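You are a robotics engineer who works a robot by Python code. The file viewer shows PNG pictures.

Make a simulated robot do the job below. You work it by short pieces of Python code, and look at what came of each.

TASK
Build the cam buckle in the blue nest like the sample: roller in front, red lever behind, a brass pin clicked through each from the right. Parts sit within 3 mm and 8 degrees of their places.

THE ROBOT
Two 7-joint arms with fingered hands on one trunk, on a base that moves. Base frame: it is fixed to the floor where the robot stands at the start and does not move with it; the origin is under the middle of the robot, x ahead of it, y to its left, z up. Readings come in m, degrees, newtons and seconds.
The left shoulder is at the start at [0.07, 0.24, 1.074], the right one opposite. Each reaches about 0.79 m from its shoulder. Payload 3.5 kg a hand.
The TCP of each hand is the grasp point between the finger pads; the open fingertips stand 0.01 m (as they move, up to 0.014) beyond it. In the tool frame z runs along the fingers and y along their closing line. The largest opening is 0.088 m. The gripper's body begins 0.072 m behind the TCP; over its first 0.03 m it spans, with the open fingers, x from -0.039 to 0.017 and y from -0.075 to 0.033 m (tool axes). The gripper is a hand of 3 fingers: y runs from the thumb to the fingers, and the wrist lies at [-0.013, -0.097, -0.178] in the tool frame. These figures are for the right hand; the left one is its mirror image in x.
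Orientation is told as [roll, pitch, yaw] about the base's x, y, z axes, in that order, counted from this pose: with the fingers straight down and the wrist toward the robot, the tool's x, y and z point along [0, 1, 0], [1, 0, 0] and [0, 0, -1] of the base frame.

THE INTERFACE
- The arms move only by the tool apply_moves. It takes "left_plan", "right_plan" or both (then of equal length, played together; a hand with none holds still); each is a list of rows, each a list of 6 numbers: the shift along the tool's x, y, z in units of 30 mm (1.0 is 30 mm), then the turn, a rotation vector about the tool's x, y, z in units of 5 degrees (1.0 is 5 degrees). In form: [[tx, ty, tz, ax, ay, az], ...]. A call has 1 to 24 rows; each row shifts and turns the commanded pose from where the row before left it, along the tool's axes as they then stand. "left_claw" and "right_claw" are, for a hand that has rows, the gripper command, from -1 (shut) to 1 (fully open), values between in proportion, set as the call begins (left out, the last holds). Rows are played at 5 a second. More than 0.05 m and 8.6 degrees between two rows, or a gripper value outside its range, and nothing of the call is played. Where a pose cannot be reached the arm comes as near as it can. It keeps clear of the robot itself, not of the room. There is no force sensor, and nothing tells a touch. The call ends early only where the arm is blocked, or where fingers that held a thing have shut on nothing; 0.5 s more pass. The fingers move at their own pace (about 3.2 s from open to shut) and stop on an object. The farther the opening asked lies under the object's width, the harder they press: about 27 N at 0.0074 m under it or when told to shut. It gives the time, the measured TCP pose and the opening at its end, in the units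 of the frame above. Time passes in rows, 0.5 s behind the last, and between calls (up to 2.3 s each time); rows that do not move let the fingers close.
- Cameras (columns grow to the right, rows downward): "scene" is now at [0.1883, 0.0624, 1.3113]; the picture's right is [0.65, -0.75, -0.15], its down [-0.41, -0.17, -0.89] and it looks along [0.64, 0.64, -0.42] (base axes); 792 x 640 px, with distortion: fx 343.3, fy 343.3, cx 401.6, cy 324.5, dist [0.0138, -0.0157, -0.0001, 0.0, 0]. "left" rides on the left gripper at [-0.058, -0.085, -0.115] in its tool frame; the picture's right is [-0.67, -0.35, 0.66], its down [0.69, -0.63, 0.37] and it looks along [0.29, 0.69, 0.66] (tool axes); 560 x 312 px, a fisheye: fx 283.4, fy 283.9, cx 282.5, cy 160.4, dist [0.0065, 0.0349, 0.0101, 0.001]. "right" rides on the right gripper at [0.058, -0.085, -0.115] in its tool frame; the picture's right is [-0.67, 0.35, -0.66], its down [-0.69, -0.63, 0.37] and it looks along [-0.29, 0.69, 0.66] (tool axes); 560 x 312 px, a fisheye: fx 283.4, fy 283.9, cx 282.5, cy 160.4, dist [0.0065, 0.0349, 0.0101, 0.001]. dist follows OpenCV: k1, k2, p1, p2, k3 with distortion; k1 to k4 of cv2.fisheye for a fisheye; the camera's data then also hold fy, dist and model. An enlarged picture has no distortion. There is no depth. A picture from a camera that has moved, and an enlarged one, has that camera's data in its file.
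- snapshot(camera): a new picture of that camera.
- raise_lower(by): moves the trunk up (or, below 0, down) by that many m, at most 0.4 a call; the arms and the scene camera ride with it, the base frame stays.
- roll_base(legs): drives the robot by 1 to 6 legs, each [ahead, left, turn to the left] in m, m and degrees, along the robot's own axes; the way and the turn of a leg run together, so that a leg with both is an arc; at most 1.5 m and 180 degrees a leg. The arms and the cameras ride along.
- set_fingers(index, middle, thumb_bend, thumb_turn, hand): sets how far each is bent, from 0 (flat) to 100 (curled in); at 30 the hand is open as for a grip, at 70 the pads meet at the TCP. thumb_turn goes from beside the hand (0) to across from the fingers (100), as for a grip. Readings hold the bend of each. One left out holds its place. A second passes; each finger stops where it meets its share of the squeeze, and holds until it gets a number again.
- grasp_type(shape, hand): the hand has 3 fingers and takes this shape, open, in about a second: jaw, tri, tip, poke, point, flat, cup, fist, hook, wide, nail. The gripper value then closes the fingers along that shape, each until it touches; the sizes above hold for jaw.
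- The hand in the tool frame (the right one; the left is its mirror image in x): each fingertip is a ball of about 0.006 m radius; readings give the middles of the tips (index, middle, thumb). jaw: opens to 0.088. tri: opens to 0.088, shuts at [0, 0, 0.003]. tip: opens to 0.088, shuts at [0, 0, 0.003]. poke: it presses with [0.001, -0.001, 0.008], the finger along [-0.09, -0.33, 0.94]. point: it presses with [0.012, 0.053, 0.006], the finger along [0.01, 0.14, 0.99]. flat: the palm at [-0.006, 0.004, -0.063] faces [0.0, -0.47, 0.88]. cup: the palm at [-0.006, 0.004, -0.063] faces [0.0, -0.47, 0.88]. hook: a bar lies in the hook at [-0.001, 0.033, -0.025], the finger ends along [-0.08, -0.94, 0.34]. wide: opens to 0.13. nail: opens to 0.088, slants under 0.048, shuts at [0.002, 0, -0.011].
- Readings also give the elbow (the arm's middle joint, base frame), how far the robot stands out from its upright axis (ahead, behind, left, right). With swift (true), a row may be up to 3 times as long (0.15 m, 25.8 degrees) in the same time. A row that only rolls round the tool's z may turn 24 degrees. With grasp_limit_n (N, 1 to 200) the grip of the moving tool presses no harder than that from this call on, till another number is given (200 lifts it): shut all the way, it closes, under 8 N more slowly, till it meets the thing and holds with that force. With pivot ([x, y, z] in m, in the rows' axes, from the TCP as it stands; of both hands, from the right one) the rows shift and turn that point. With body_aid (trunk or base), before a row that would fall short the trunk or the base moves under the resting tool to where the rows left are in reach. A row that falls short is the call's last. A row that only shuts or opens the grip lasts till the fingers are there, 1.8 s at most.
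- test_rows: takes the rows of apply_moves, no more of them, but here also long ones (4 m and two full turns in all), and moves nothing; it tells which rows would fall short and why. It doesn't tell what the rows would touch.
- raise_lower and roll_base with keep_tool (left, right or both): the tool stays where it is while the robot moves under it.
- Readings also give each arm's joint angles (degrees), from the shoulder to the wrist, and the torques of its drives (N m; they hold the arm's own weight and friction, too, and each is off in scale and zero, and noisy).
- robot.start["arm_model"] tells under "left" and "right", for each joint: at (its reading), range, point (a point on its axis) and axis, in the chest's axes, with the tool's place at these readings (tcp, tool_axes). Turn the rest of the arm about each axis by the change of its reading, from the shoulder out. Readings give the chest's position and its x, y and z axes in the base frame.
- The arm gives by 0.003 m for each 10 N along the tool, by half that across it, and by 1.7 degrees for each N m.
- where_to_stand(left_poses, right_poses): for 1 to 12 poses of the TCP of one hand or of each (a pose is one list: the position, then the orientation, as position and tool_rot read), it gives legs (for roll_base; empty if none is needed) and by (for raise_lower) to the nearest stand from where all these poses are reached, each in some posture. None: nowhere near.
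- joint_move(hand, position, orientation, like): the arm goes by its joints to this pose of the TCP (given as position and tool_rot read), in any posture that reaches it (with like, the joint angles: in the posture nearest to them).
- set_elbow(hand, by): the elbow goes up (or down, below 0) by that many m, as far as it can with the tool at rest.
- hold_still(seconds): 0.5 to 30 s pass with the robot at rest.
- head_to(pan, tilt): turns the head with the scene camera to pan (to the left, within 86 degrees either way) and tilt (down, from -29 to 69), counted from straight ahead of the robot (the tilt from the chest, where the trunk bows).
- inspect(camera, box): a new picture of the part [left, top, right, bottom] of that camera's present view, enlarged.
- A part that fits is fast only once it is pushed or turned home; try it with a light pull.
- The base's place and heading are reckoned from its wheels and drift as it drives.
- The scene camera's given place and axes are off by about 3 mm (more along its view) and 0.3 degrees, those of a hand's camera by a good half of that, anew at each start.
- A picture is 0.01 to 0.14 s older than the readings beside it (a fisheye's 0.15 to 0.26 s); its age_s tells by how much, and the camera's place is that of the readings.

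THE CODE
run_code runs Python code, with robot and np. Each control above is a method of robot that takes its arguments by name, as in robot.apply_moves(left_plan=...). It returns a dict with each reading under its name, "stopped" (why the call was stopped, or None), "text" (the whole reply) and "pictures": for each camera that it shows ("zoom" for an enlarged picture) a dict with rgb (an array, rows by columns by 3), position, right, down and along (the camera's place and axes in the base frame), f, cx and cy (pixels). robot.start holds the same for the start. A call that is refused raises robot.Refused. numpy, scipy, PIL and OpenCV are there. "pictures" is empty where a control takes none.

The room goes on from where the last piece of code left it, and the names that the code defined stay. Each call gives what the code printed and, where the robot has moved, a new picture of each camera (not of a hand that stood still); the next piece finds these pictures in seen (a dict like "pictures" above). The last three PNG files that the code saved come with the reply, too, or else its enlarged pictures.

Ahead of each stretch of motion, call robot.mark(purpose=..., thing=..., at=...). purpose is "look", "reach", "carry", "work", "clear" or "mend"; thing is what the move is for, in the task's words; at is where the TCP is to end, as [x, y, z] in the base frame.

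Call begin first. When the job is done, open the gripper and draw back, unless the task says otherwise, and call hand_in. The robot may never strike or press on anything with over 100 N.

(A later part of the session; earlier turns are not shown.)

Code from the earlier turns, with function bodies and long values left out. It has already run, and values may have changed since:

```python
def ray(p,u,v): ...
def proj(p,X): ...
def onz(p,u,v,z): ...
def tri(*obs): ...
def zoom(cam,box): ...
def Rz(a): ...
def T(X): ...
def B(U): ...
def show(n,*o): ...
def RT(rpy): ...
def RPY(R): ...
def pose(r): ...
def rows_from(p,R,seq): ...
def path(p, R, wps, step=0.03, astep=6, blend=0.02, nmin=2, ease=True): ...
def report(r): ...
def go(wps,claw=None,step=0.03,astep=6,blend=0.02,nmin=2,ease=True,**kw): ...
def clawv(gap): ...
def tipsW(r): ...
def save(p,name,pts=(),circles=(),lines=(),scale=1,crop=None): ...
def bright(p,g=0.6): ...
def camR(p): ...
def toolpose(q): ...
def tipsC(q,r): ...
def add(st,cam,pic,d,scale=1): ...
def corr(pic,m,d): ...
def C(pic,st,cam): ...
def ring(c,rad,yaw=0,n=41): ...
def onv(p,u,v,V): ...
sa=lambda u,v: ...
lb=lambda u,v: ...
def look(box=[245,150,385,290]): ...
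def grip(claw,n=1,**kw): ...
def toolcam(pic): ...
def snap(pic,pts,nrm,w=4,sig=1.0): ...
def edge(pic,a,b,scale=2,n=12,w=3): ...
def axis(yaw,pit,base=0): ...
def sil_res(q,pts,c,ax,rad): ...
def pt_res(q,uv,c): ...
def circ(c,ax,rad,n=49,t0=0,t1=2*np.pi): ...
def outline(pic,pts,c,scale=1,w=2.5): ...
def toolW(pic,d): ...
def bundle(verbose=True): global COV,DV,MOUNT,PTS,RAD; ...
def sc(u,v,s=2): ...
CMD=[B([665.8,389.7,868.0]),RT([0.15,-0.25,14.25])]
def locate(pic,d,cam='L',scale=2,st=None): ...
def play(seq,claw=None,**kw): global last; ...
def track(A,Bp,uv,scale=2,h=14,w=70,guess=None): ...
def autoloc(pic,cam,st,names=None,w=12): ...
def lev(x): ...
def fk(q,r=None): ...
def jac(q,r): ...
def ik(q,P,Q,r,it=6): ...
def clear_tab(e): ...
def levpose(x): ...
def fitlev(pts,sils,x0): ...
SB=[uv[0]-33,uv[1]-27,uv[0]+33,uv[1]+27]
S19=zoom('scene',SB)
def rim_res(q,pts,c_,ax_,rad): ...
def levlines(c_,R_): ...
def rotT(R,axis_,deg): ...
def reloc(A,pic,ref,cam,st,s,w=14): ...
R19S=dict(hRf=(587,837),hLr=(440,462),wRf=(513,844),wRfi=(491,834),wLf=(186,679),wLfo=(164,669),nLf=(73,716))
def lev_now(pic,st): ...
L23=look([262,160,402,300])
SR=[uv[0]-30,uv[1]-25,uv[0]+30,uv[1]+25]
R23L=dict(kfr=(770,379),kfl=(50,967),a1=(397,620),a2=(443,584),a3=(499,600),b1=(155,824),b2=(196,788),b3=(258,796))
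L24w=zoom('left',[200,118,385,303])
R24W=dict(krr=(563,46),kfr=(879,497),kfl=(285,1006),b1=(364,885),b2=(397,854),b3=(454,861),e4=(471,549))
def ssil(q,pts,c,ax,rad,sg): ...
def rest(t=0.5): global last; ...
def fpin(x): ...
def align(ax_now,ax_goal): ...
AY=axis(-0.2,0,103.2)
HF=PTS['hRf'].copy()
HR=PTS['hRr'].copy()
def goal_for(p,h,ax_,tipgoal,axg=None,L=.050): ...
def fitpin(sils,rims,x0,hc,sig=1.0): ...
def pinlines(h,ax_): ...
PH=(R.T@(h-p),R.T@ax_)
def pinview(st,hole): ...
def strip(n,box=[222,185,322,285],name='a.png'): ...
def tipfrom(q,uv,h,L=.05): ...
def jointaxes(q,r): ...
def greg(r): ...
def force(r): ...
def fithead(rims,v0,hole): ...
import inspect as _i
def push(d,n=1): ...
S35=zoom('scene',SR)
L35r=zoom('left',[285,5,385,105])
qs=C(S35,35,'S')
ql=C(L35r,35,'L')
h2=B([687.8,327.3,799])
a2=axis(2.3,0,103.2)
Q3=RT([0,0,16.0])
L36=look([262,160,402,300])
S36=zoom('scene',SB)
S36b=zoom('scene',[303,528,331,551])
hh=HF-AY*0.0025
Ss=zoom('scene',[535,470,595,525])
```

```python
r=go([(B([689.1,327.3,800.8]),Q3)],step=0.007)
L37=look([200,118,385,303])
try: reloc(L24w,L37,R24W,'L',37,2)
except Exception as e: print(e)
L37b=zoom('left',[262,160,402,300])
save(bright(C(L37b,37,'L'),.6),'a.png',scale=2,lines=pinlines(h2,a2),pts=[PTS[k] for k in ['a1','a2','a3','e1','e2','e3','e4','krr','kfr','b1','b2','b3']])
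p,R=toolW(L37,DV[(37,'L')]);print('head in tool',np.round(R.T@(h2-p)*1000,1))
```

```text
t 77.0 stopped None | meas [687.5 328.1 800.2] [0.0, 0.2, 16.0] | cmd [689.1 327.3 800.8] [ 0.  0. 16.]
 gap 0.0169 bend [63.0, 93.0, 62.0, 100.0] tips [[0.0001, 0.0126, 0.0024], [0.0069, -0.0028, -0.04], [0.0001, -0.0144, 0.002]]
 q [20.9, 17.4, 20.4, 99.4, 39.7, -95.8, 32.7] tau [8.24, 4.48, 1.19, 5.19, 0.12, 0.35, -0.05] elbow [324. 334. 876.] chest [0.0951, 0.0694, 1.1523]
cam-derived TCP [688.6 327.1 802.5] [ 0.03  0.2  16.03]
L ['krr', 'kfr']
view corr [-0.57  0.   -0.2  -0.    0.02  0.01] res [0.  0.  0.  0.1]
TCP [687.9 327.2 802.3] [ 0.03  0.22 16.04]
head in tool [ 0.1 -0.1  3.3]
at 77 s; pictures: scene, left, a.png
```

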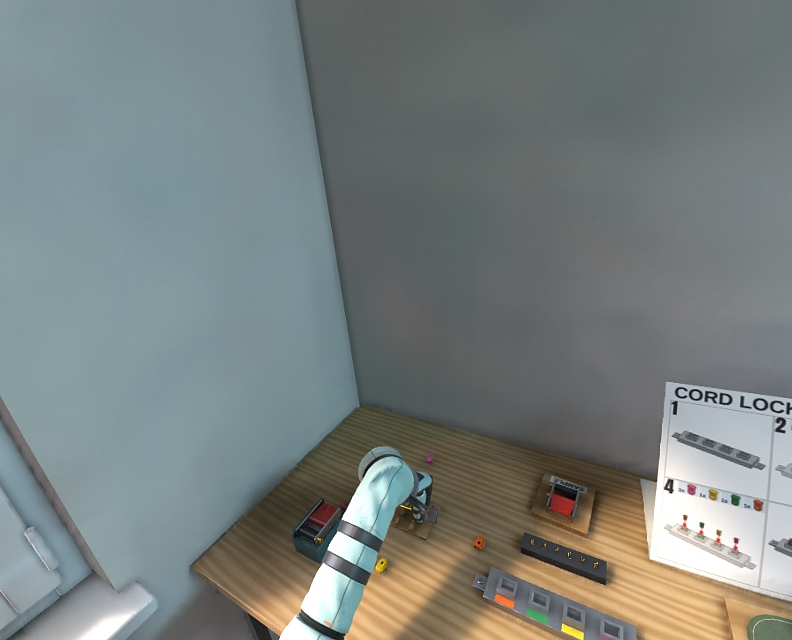

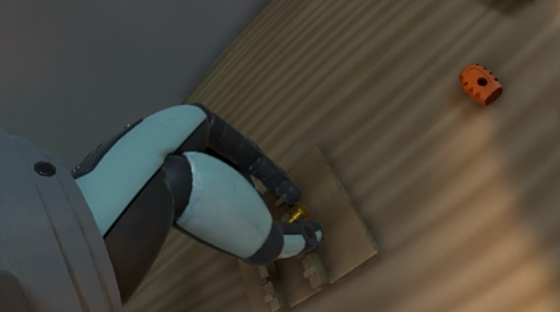

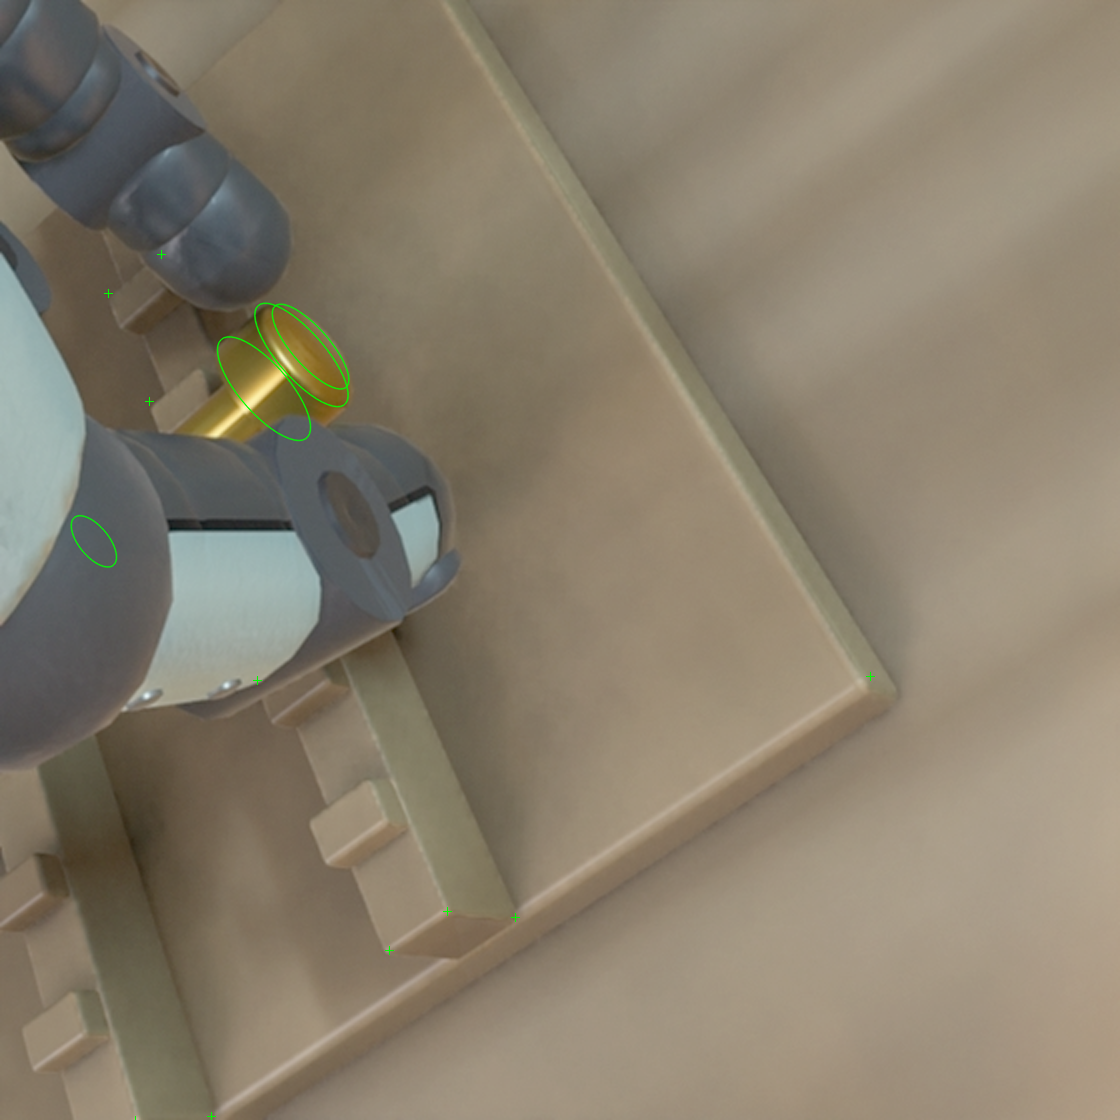

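```python
r=grip(-1,grasp_limit_n=7)
L38=look([200,118,385,303])
try: reloc(L24w,L38,R24W,'L',38,2)
except Exception as e: print(e)
L38b=zoom('left',[222,165,342,285])
save(bright(C(L38b,38,'L'),.6),'a.png',scale=2,lines=pinlines(h2,a2))
S38=zoom('scene',SR);save(S38,'b.png')
```

```text
t 78.3 stopped None | meas [687.4 328.2 800.4] [0.0, 0.2, 16.0] | cmd [689.1 327.3 800.8] [ 0.  0. 16.]
 gap 0.0068 bend [69.0, 96.0, 66.0, 100.0] tips [[-0.002, 0.0067, 0.0035], [0.0067, -0.0029, -0.0437], [-0.0002, -0.0103, 0.002]]
 q [20.9, 17.4, 20.4, 99.5, 39.7, -95.8, 32.7] tau [8.52, 4.79, 1.18, 4.9, 0.13, 0.35, -0.02] elbow [324. 334. 876.] chest [0.095, 0.0694, 1.1523]
cam-derived TCP [688.6 327.  802.6] [ 0.    0.17 16.03]
L ['krr', 'kfr']
view corr [-0.92 -0.51 -1.02 -0.03  0.06 -0.01] res [ 0.5  0.2 -0.1  0.1]
TCP [687.5 326.7 801.5] [-0.01  0.24 16.03]
at 78 s; pictures: scene, left, a.png, b.png
```

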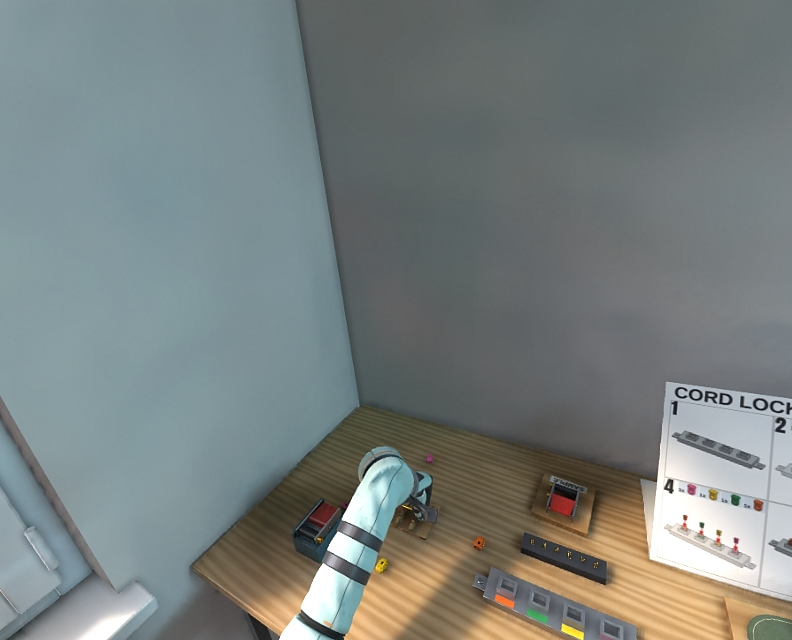

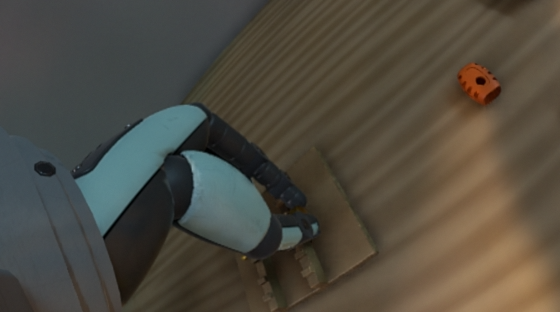

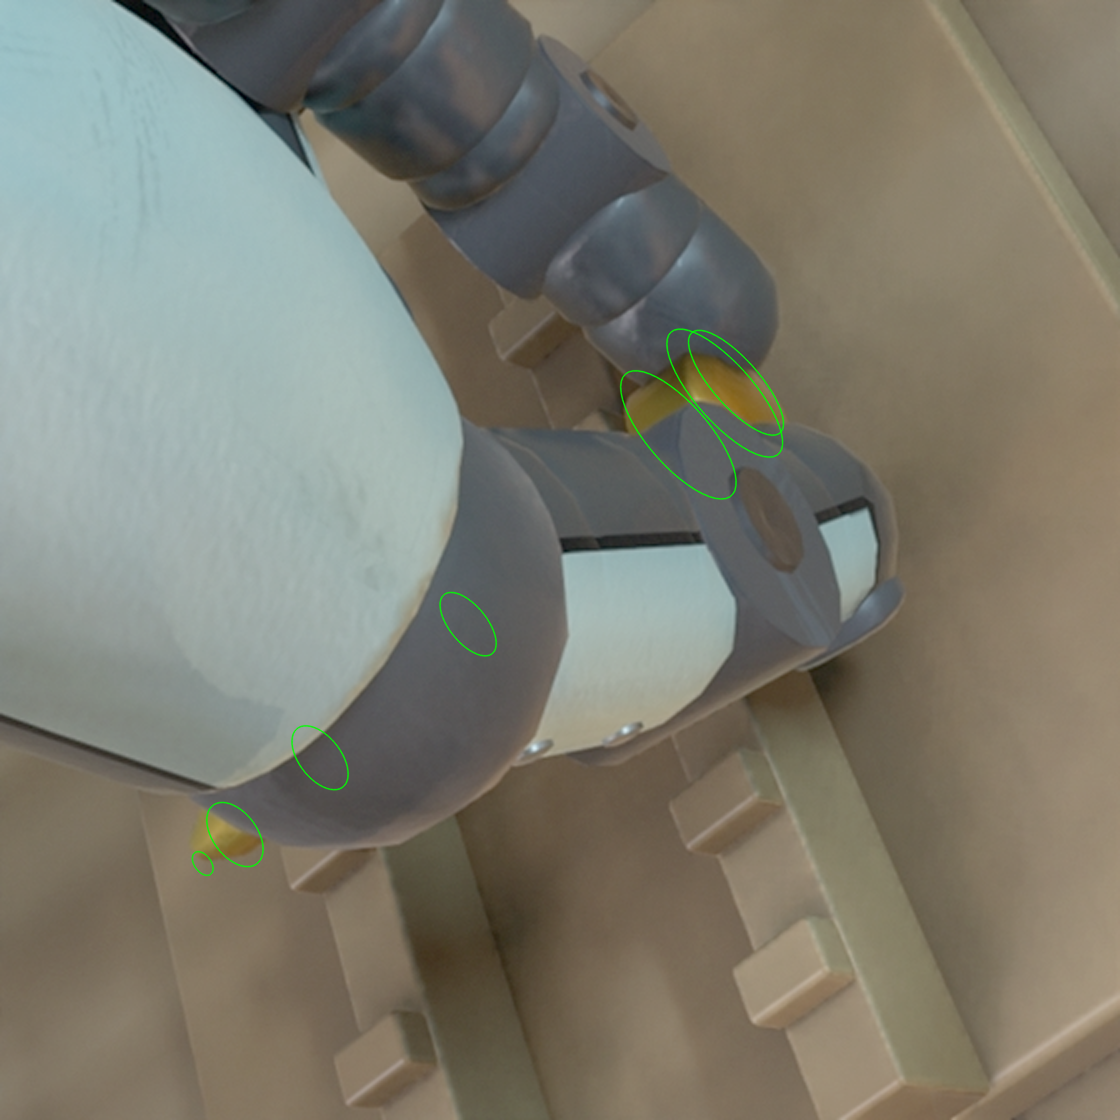

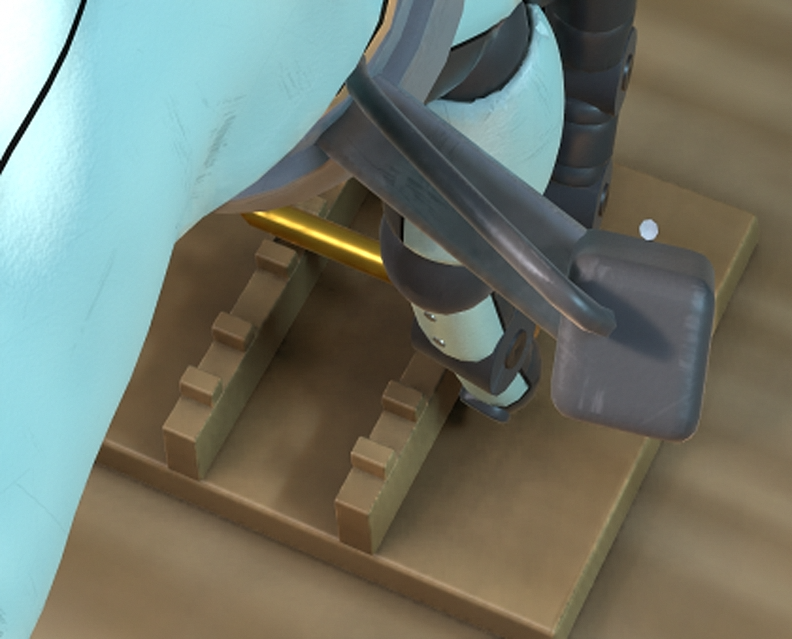

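```python
robot.mark(purpose='carry',thing='second brass pin',at=list(map(float,B([572.5,414,827]))))
r=go([(B([689.1,327.3,809.5]),Q3)],step=0.004)
L39=look([200,118,385,303])
try: reloc(L24w,L39,R24W,'L',39,2)
except Exception as e: print(e)
L39b=zoom('left',[222,165,342,285])
p,R=toolW(L39,DV.get((39,'L'),np.zeros(6)))
save(bright(C(L39b,39,'L'),.6),'a.png',scale=2,lines=pinlines(p+R@PH[0],R@PH[1]))
S39=zoom('scene',SR);save(S39,'b.png')
```

```text
t 79.5 stopped None | meas [688.7 327.2 808.9] [0.0, 0.2, 16.0] | cmd [689.1 327.3 809.5] [ 0.  0. 16.]
 gap 0.0067 bend [69.0, 100.0, 67.0, 100.0] tips [[-0.002, 0.0067, 0.0035], [0.0076, -0.0014, -0.0488], [-0.0002, -0.0103, 0.002]]
 q [21.4, 17.4, 20.9, 100.4, 40.5, -97.9, 33.4] tau [8.85, 4.46, 1.16, 5.05, 0.09, 0.3, -0.01] elbow [324. 334. 878.] chest [0.0951, 0.0695, 1.1523]
cam-derived TCP [687.8 326.4 810.5] [-0.05  0.15 16.02]
L ['krr', 'kfr']
view corr [-0.49  0.89 -0.72  0.02  0.05  0.02] res [ 0.3  0.7 -0.2 -0.2]
TCP [687.4 327.4 809.8] [-0.02  0.19 16.05]
at 80 s; pictures: scene, left, a.png, b.png
```

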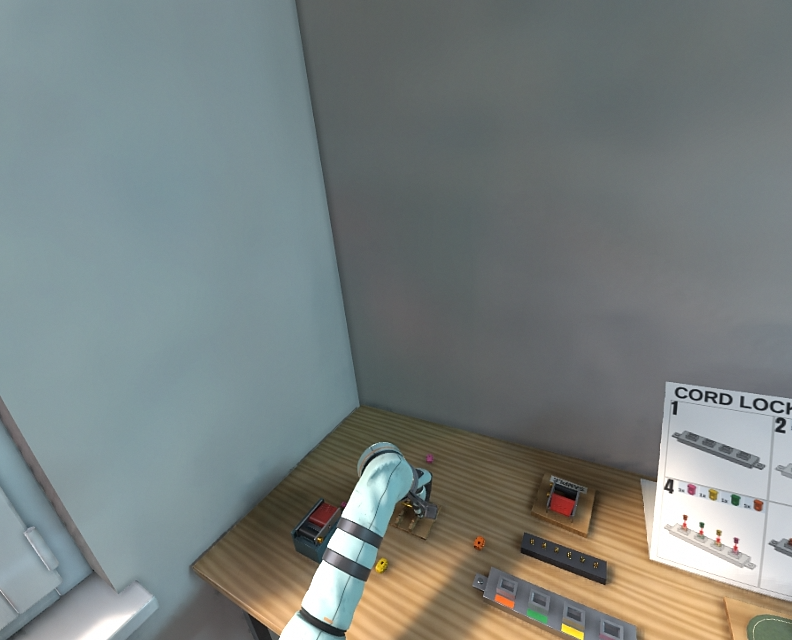

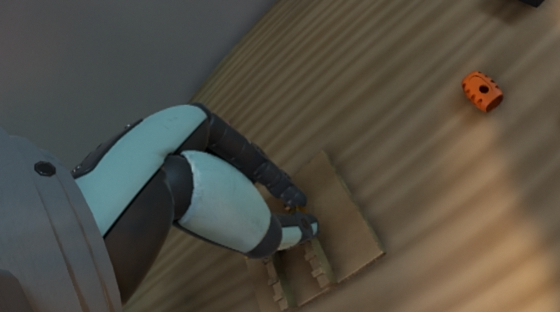

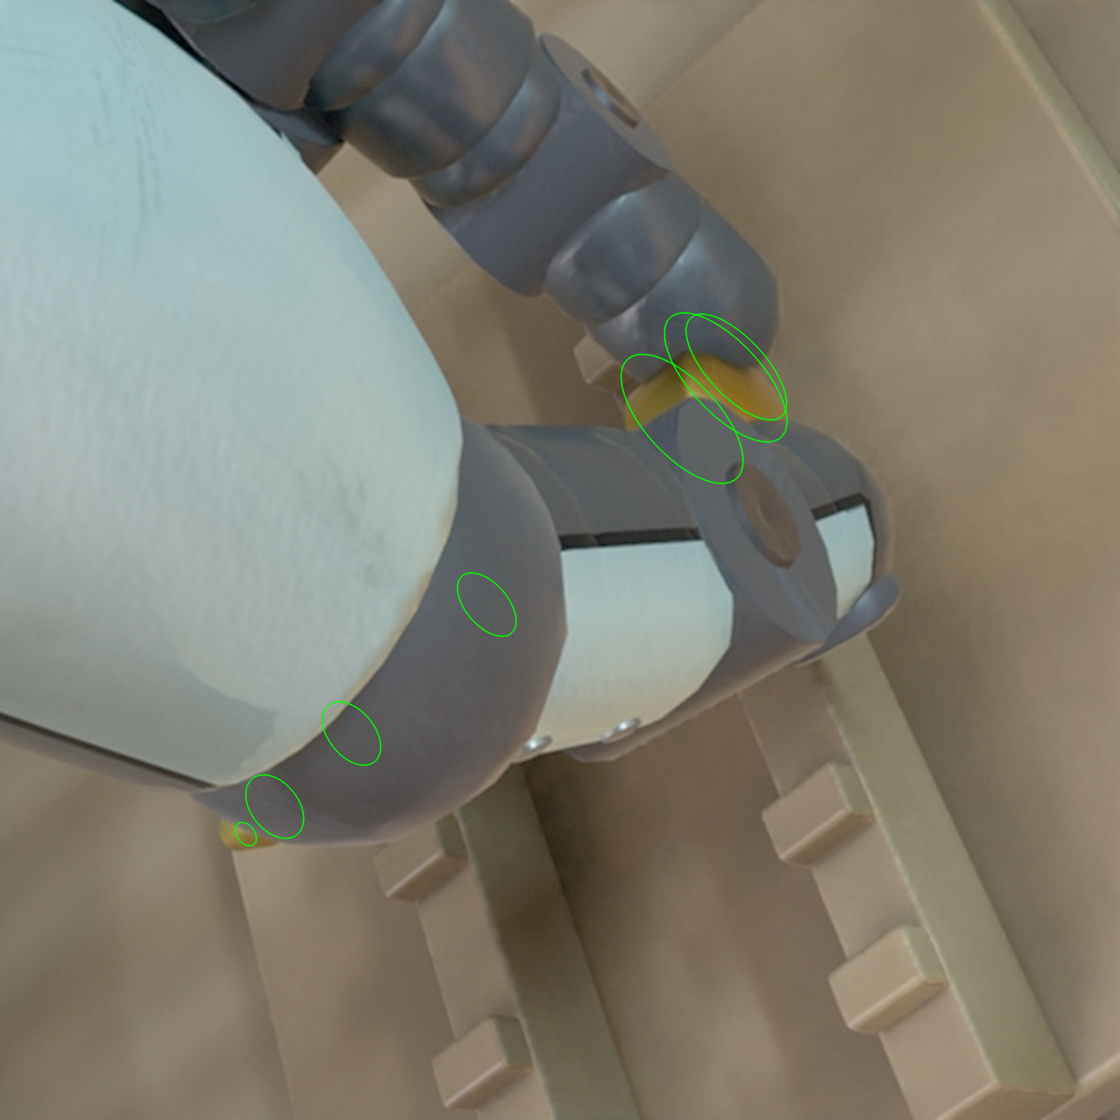

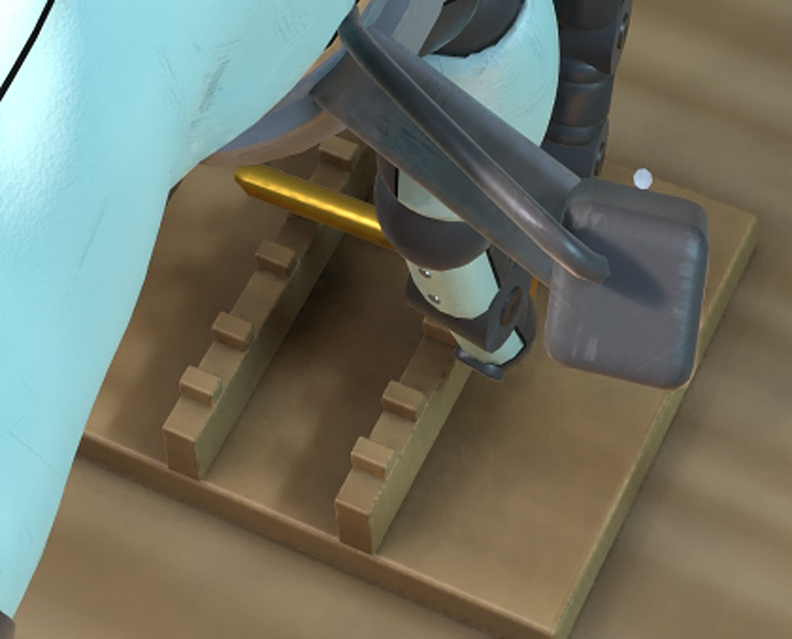

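```python
R35S=dict(kfr=(557,627),krr=(760,211),a1=(339,495),a2=(372,510),a3=(375,549),b1=(166,425),b2=(197,438),b3=(203,476))
reloc(S35,S39,R35S,'S',39,1)
qs=C(S39,39,'S');ql=C(L39b,39,'L')
def tri2(obs):
    A=np.zeros((3,3));b=np.zeros(3);rs=[ray(q,*uv) for q,uv in obs]
    for o,d in rs: M=np.eye(3)-np.outer(d,d);A+=M;b+=M@o
    X=np.linalg.solve(A,b);print('miss',[round(1e3*np.linalg.norm(np.cross(X-o,d)),2) for o,d in rs]);return X
tp=tri2([(qs,(237,176)),(ql,sc(231,838,2))]);print(T(tp),R.T@(tp-p)*1000)
hT=np.array([-0.0002,-0.0010,0.0026]);h=p+R@hT
t2=tipfrom(ql,sc(231,838,2),h);t3=tipfrom(qs,(237,176),h)
print(T(h),T(t2),T(t3),np.linalg.norm(tp-h))
a=(tp-h)/np.linalg.norm(tp-h);print(R.T@a)
save(bright(ql,.6),'a.png',scale=2,lines=pinlines(h,a));save(qs,'b.png',scale=1.5,lines=pinlines(h,a))
```

```text
S ['krr', 'a1', 'a2', 'a3', 'b1', 'b2', 'b3']
view corr [-0.16 -0.08  0.04  0.03 -0.02 -0.02] res [ 0.1 -0.8  0.5  2.2 -1.4  0.5 -0.3  0.6  0.5 -0.3  1.  -1.  -0.4 -0.8]
miss [np.float64(0.22), np.float64(0.22)]
[687.1888 376.5964 805.6038] [49.1011  2.2069  4.147 ]
[686.4413 327.1977 807.1811] [687.4347 377.1335 804.8508] [688.0884 377.1121 804.7641] 0.049429479330952264
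[0.9974 0.0649 0.0313]
at 80 s; pictures: a.png, b.png
```

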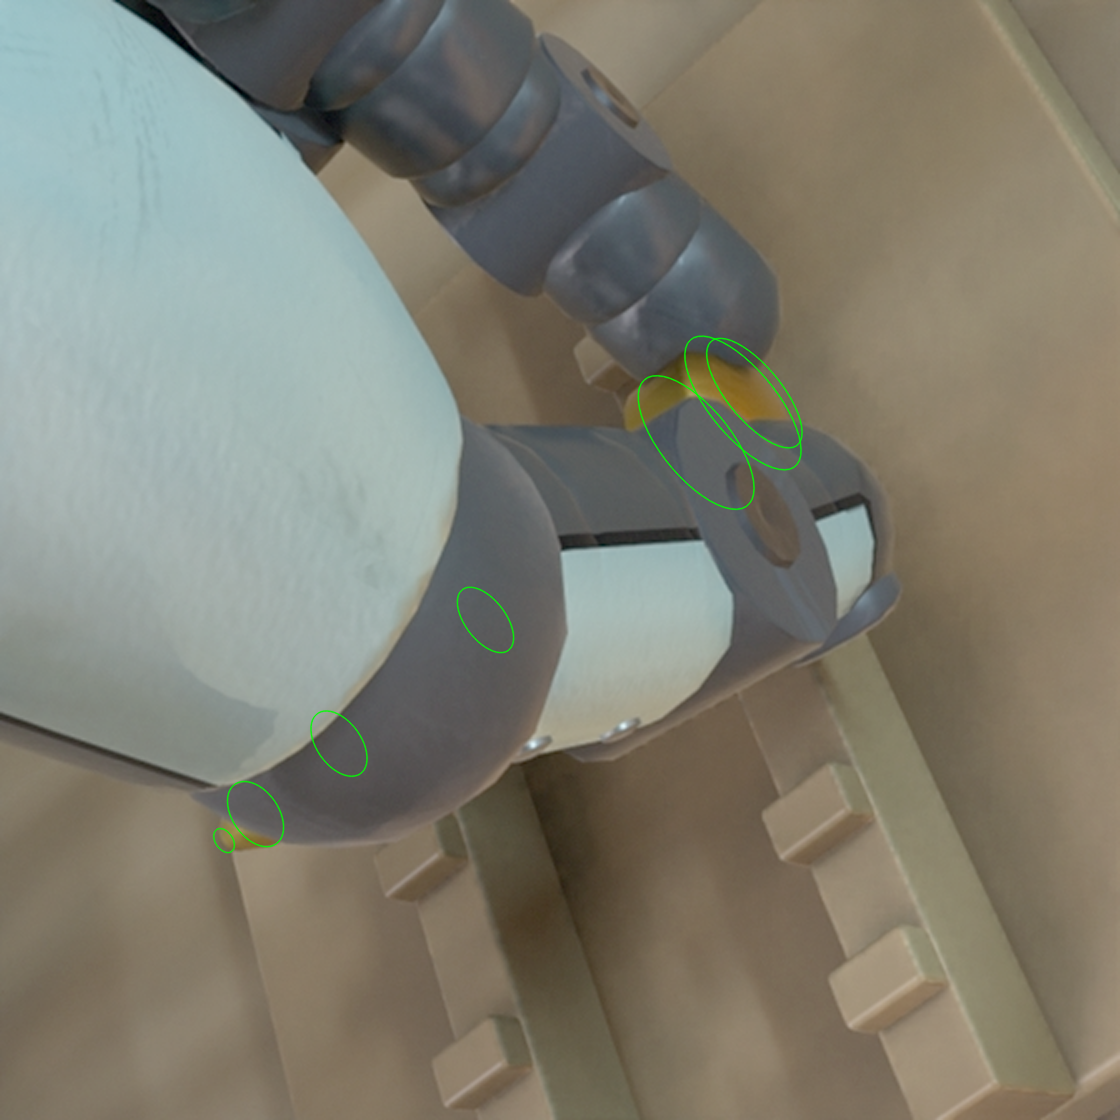

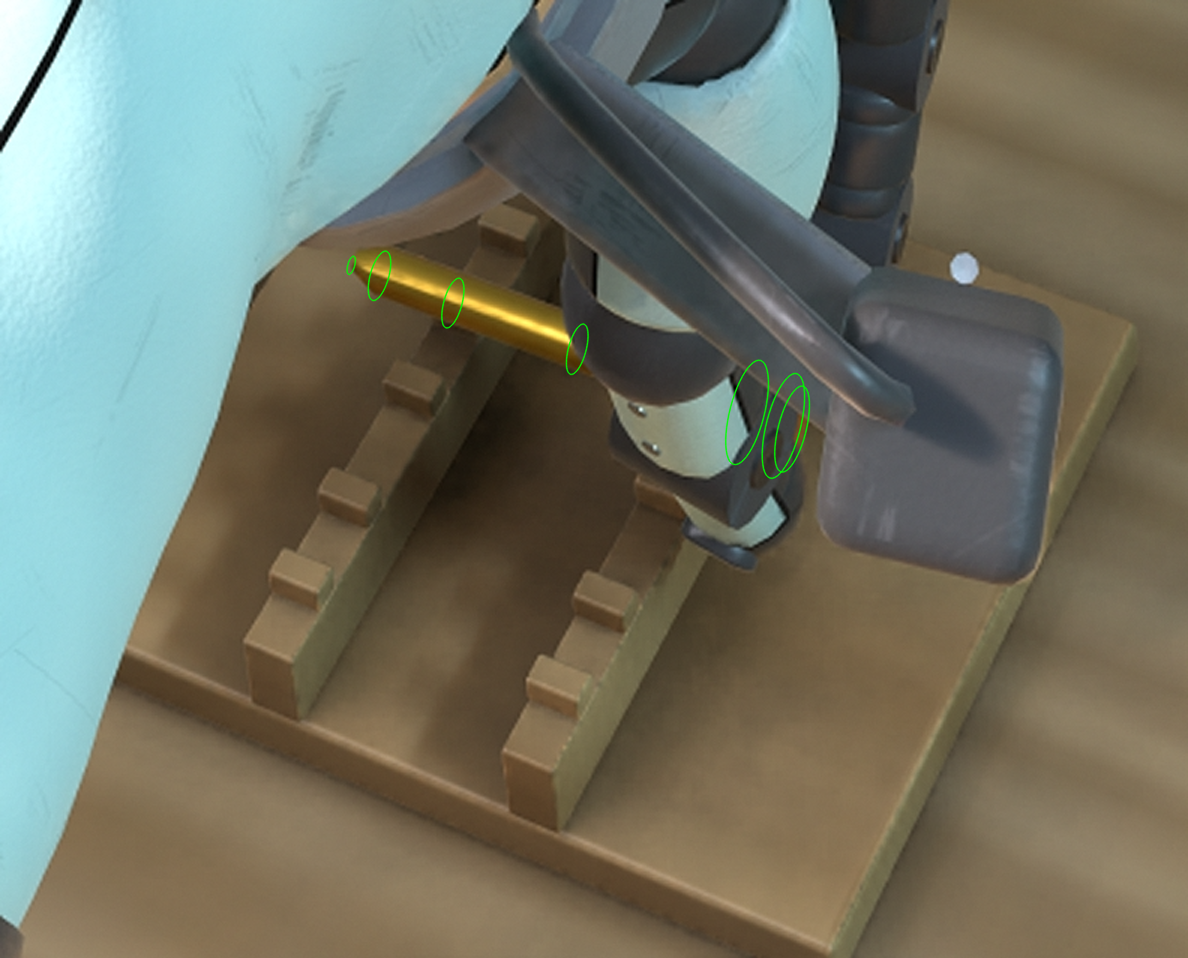

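```python
PH1=PH
hT=np.array([0.0005,-0.0006,0.0025]);aT=np.array([0.997,0.057,0.045]);aT/=np.linalg.norm(aT);PH=(hT,aT)
P,Q=goal_for(p,p+R@hT,R@aT,HR-AY*0.005)
print(T(P),RPY(Q))
r=go([(B([680,335,824]),CMD[1]),(P-AY*0.022+B([8,0,1]),Q),(P,Q)],step=0.016,blend=0.02)
r=rest()
L40,L40b,p,R=pinview(40,HR)
S40=zoom('scene',[300,495,360,545]);save(S40,'b.png',scale=1.5)
```

```text
[573.3036 410.3508 827.9867] [ 2.6099 -0.1416 16.2114]
t 82.3 stopped None | meas [571.9 409.4 828.5] [2.4, 0.0, 16.1] | cmd [573.3 410.4 828. ] [ 2.6 -0.1 16.2]
 gap 0.0068 bend [68.0, 100.0, 66.0, 100.0] tips [[-0.0015, 0.0078, 0.0027], [0.0076, -0.0014, -0.0488], [-0.0007, -0.0098, 0.0012]]
 q [3.0, 17.5, 33.2, 121.5, 55.3, -106.5, 29.4] tau [4.17, 5.75, 1.83, 4.75, 0.15, 0.41, -0.09] elbow [226. 374. 865.] chest [0.0942, 0.069, 1.1541]
t 82.8 stopped None | meas [572.  409.4 828.7] [2.4, -0.1, 16.0] | cmd [573.3 410.4 828. ] [ 2.6 -0.1 16.2]
 gap 0.0068 bend [68.0, 100.0, 66.0, 100.0] tips [[-0.0015, 0.0078, 0.0027], [0.0076, -0.0014, -0.0488], [-0.0007, -0.0098, 0.0012]]
 q [3.1, 17.5, 33.1, 121.5, 55.3, -106.5, 29.4] tau [4.7, 5.06, 1.62, 4.58, 0.12, 0.33, -0.01] elbow [226. 374. 865.] chest [0.0942, 0.0689, 1.1541]
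cam-derived TCP [571.1 410.6 829.1] [ 2.62 -0.13 16.08]
L []
Traceback (most recent call last):
  File "code52", line 13, in reloc
    print(cam,list(d)); return locate(pic,d,cam,s,st)
                               ~~~~~~^^^^^^^^^^^^^^^^
  File "code27", line 10, in locate
    s=least_squares(lambda x:np.r_[(proj(corr(pic,MOUNT[cam],x),X)-uv).ravel()/1.0,x/[.8,.8,.8,.1,.1,.1]],np.zeros(6),loss='soft_l1',f_scale=2)
  File "code27", line 10, in <lambda>
    s=least_squares(lambda x:np.r_[(proj(corr(pic,MOUNT[cam],x),X)-uv).ravel()/1.0,x/[.8,.8,.8,.1,.1,.1]],np.zeros(6),loss='soft_l1',f_scale=2)
                                    ~~~~^^^^^^^^^^^^^^^^^^^^^^^^^^
  File "code2", line 19, in proj
    c=(X-np.array(p['position']))@R.T
       ~^~~~~~~~~~~~~~~~~~~~~~~~
ValueError: operands could not be broadcast together with shapes (1,0) (3,)
at 83 s; pictures: scene, left, 272_zoom.png
```

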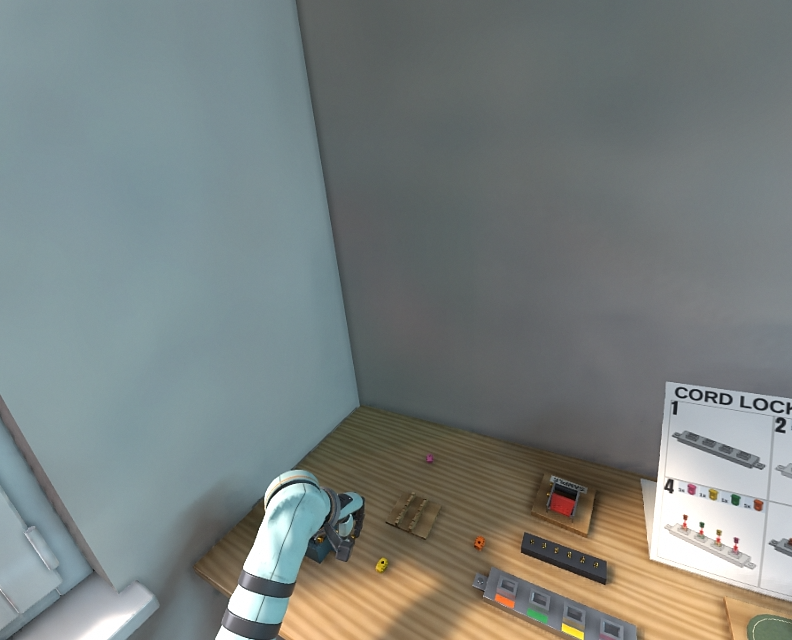

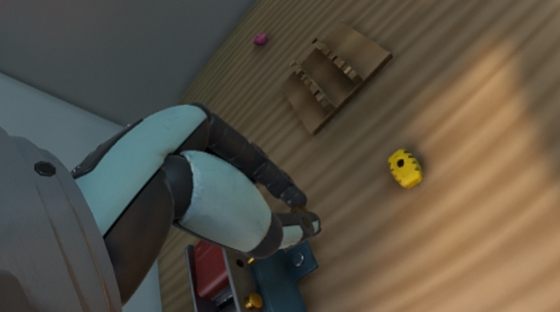

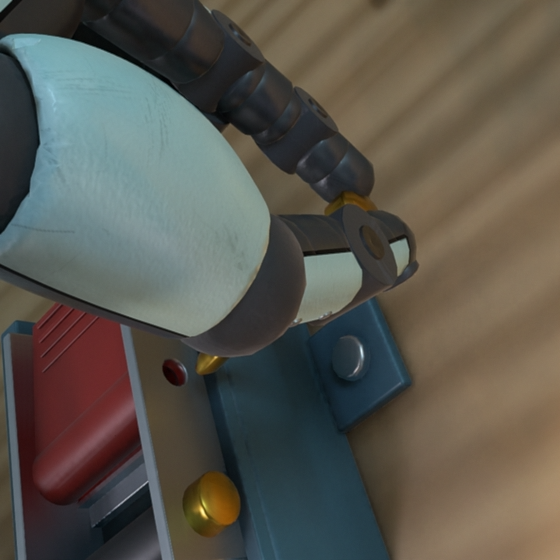

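```python
L40=look([180,150,342,312]);L40b=zoom('left',[222,185,322,285]);S40=zoom('scene',[305,500,365,550])
names=['wLr','wLro','nLr','hRr','tfr','trr','bolt','wRr','nrr','nbrr','nbfr','wRf']
save(bright(C(L40,40,'L'),.6),'a.png',scale=2,pts=[PTS[n] for n in names])
p,R=toolW(L40,np.zeros(6))
save(bright(C(L40b,40,'L'),.6),'b.png',scale=2,lines=pinlines(p+R@hT,R@aT)+[circ(HR,AY,.0033)])
save(bright(C(S40,40,'S'),.7),'c.png',scale=1.5,pts=[PTS[n] for n in names])
```

```text
cam-derived TCP [571.1 410.6 829.1] [ 2.62 -0.13 16.08]
at 83 s; pictures: a.png, b.png, c.png
```

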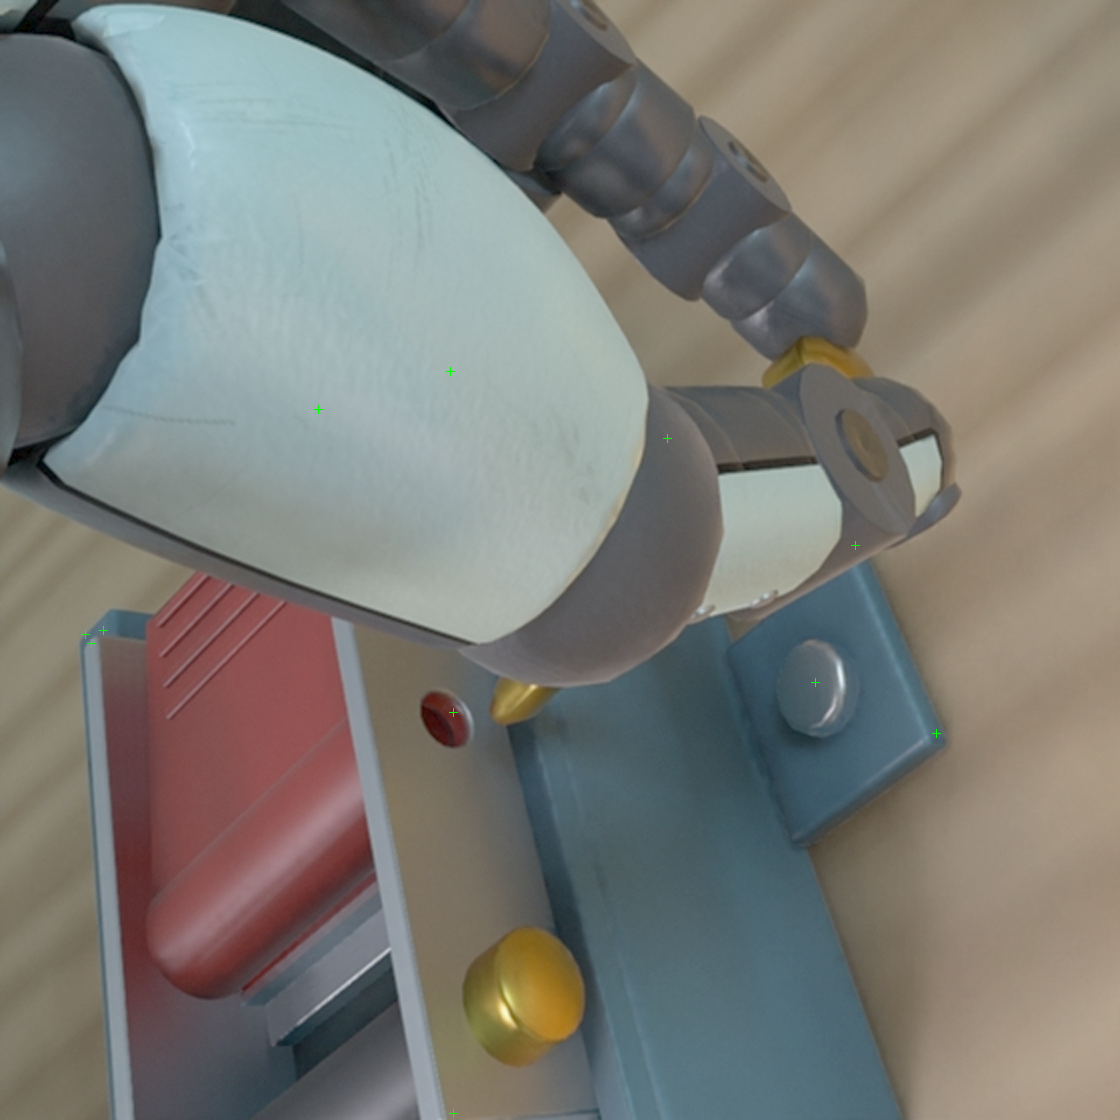

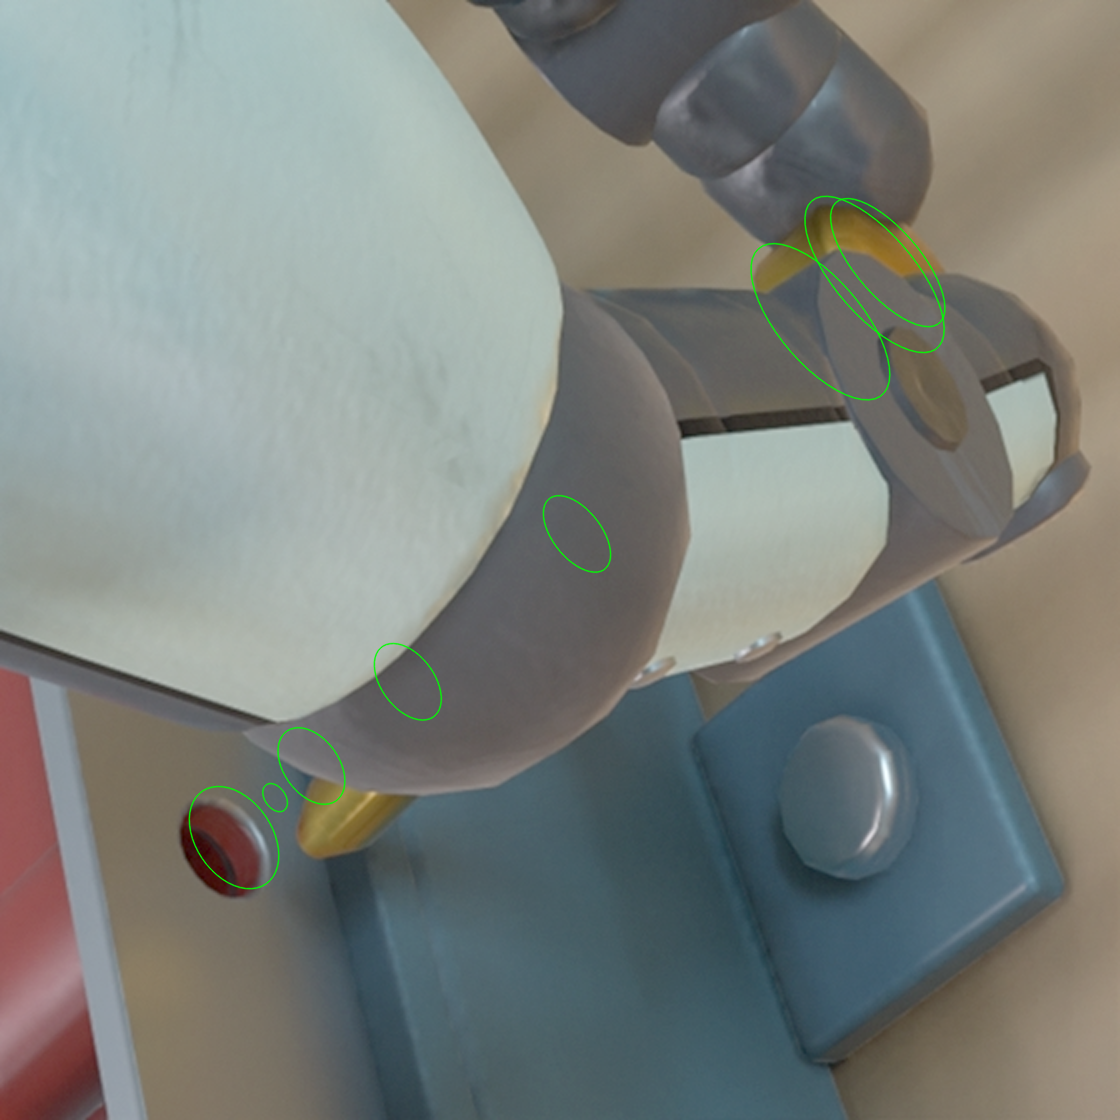

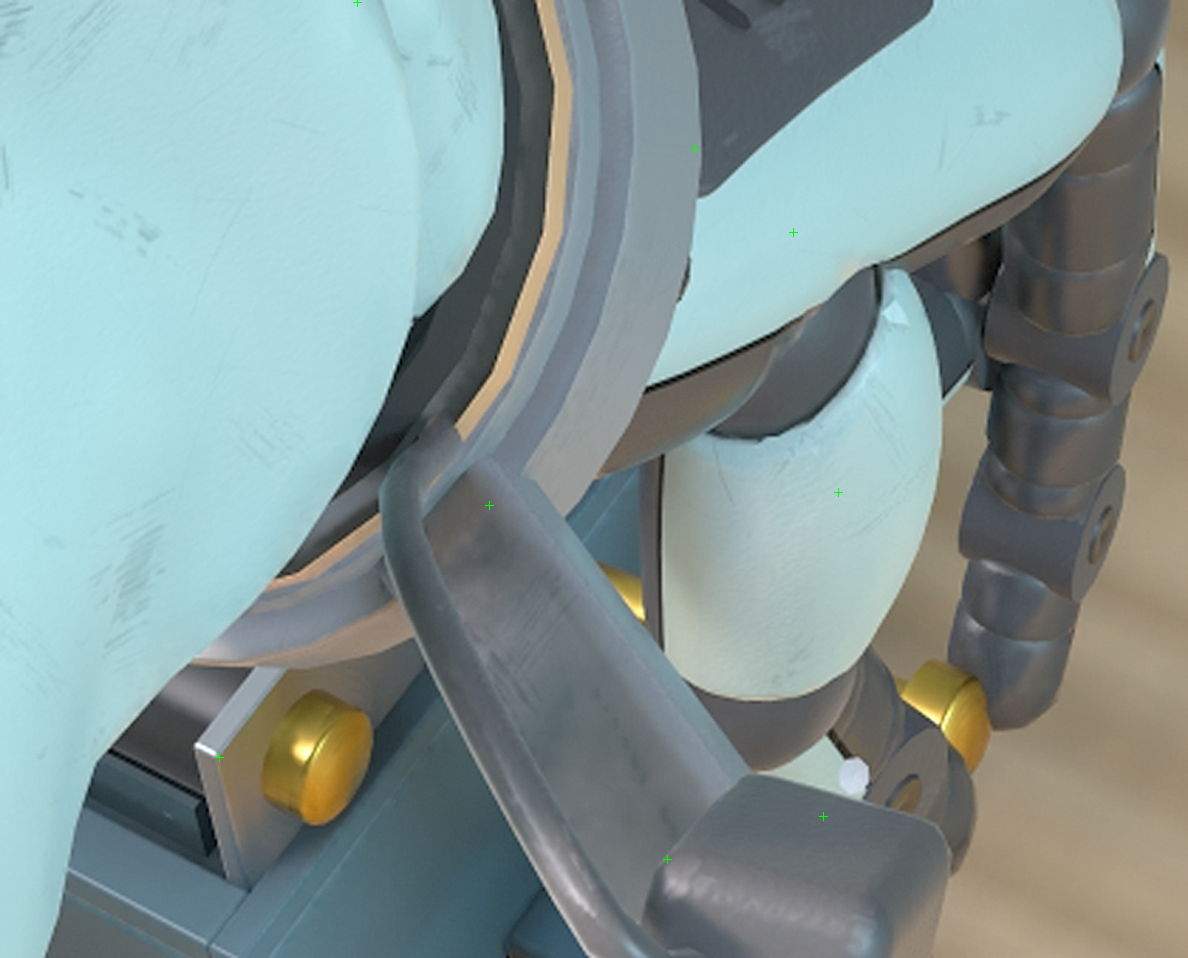

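```python
PTS['ph1']=HF-AY*0.0052
R40L=dict(hRr=(447,719),wLr=(99,637),wLro=(82,642),bolt=(811,689),tfr=(935,740),ph1=(541,983))
locate(L40,R40L,'L',2,40)
R40S=dict(wRf=(217,755),wRfi=(195,744),ph1=(340,768))
locate(S40,R40S,'S',1.5,40)
L40c=zoom('left',[200,215,297,312])
ql=C(L40c,40,'L')
save(bright(ql,.5),'a.png',scale=2,lines=[circ(HR,AY,.0033),circ(HR+AY*.006,AY,.003)]+pinlines(HF-AY*.0025,AY)[:3])
save(bright(ql,.5),'b.png',scale=4,crop=[700,850,1400,1400])
p,R=toolW(L40,DV[(40,'L')]);h=p+R@hT
t2=tipfrom(C(L40b,40,'L'),sc(311,843,2),h);print(T(h),T(t2));a=(t2-h)/.05
save(bright(C(S40,40,'S'),.7),'c.png',scale=1.5,lines=pinlines(h,a)+pinlines(HF-AY*.0025,AY)[:3]+[circ(h+a*.032,a,.00245),circ(h+a*.004,a,.00245)])
```

```text
view corr [ 0.72 -0.06 -0.9  -0.   -0.05  0.04] res [-0.4 -0.2 -1.3 -1.1  0.9  2.7  0.1 -0.1 -1.4  0.1  2.4 -0.3]
TCP [571.8 410.4 828.2] [ 2.6  -0.18 16.12]
view corr [ 0.01 -0.06 -0.04 -0.01 -0.   -0.  ] res [ 0.2  0.  -0.3  0.   0.1 -0.1]
[571.1806 410.9646 825.7404] [568.6864 460.8674 823.8729]
at 83 s; pictures: a.png, b.png, c.png
```

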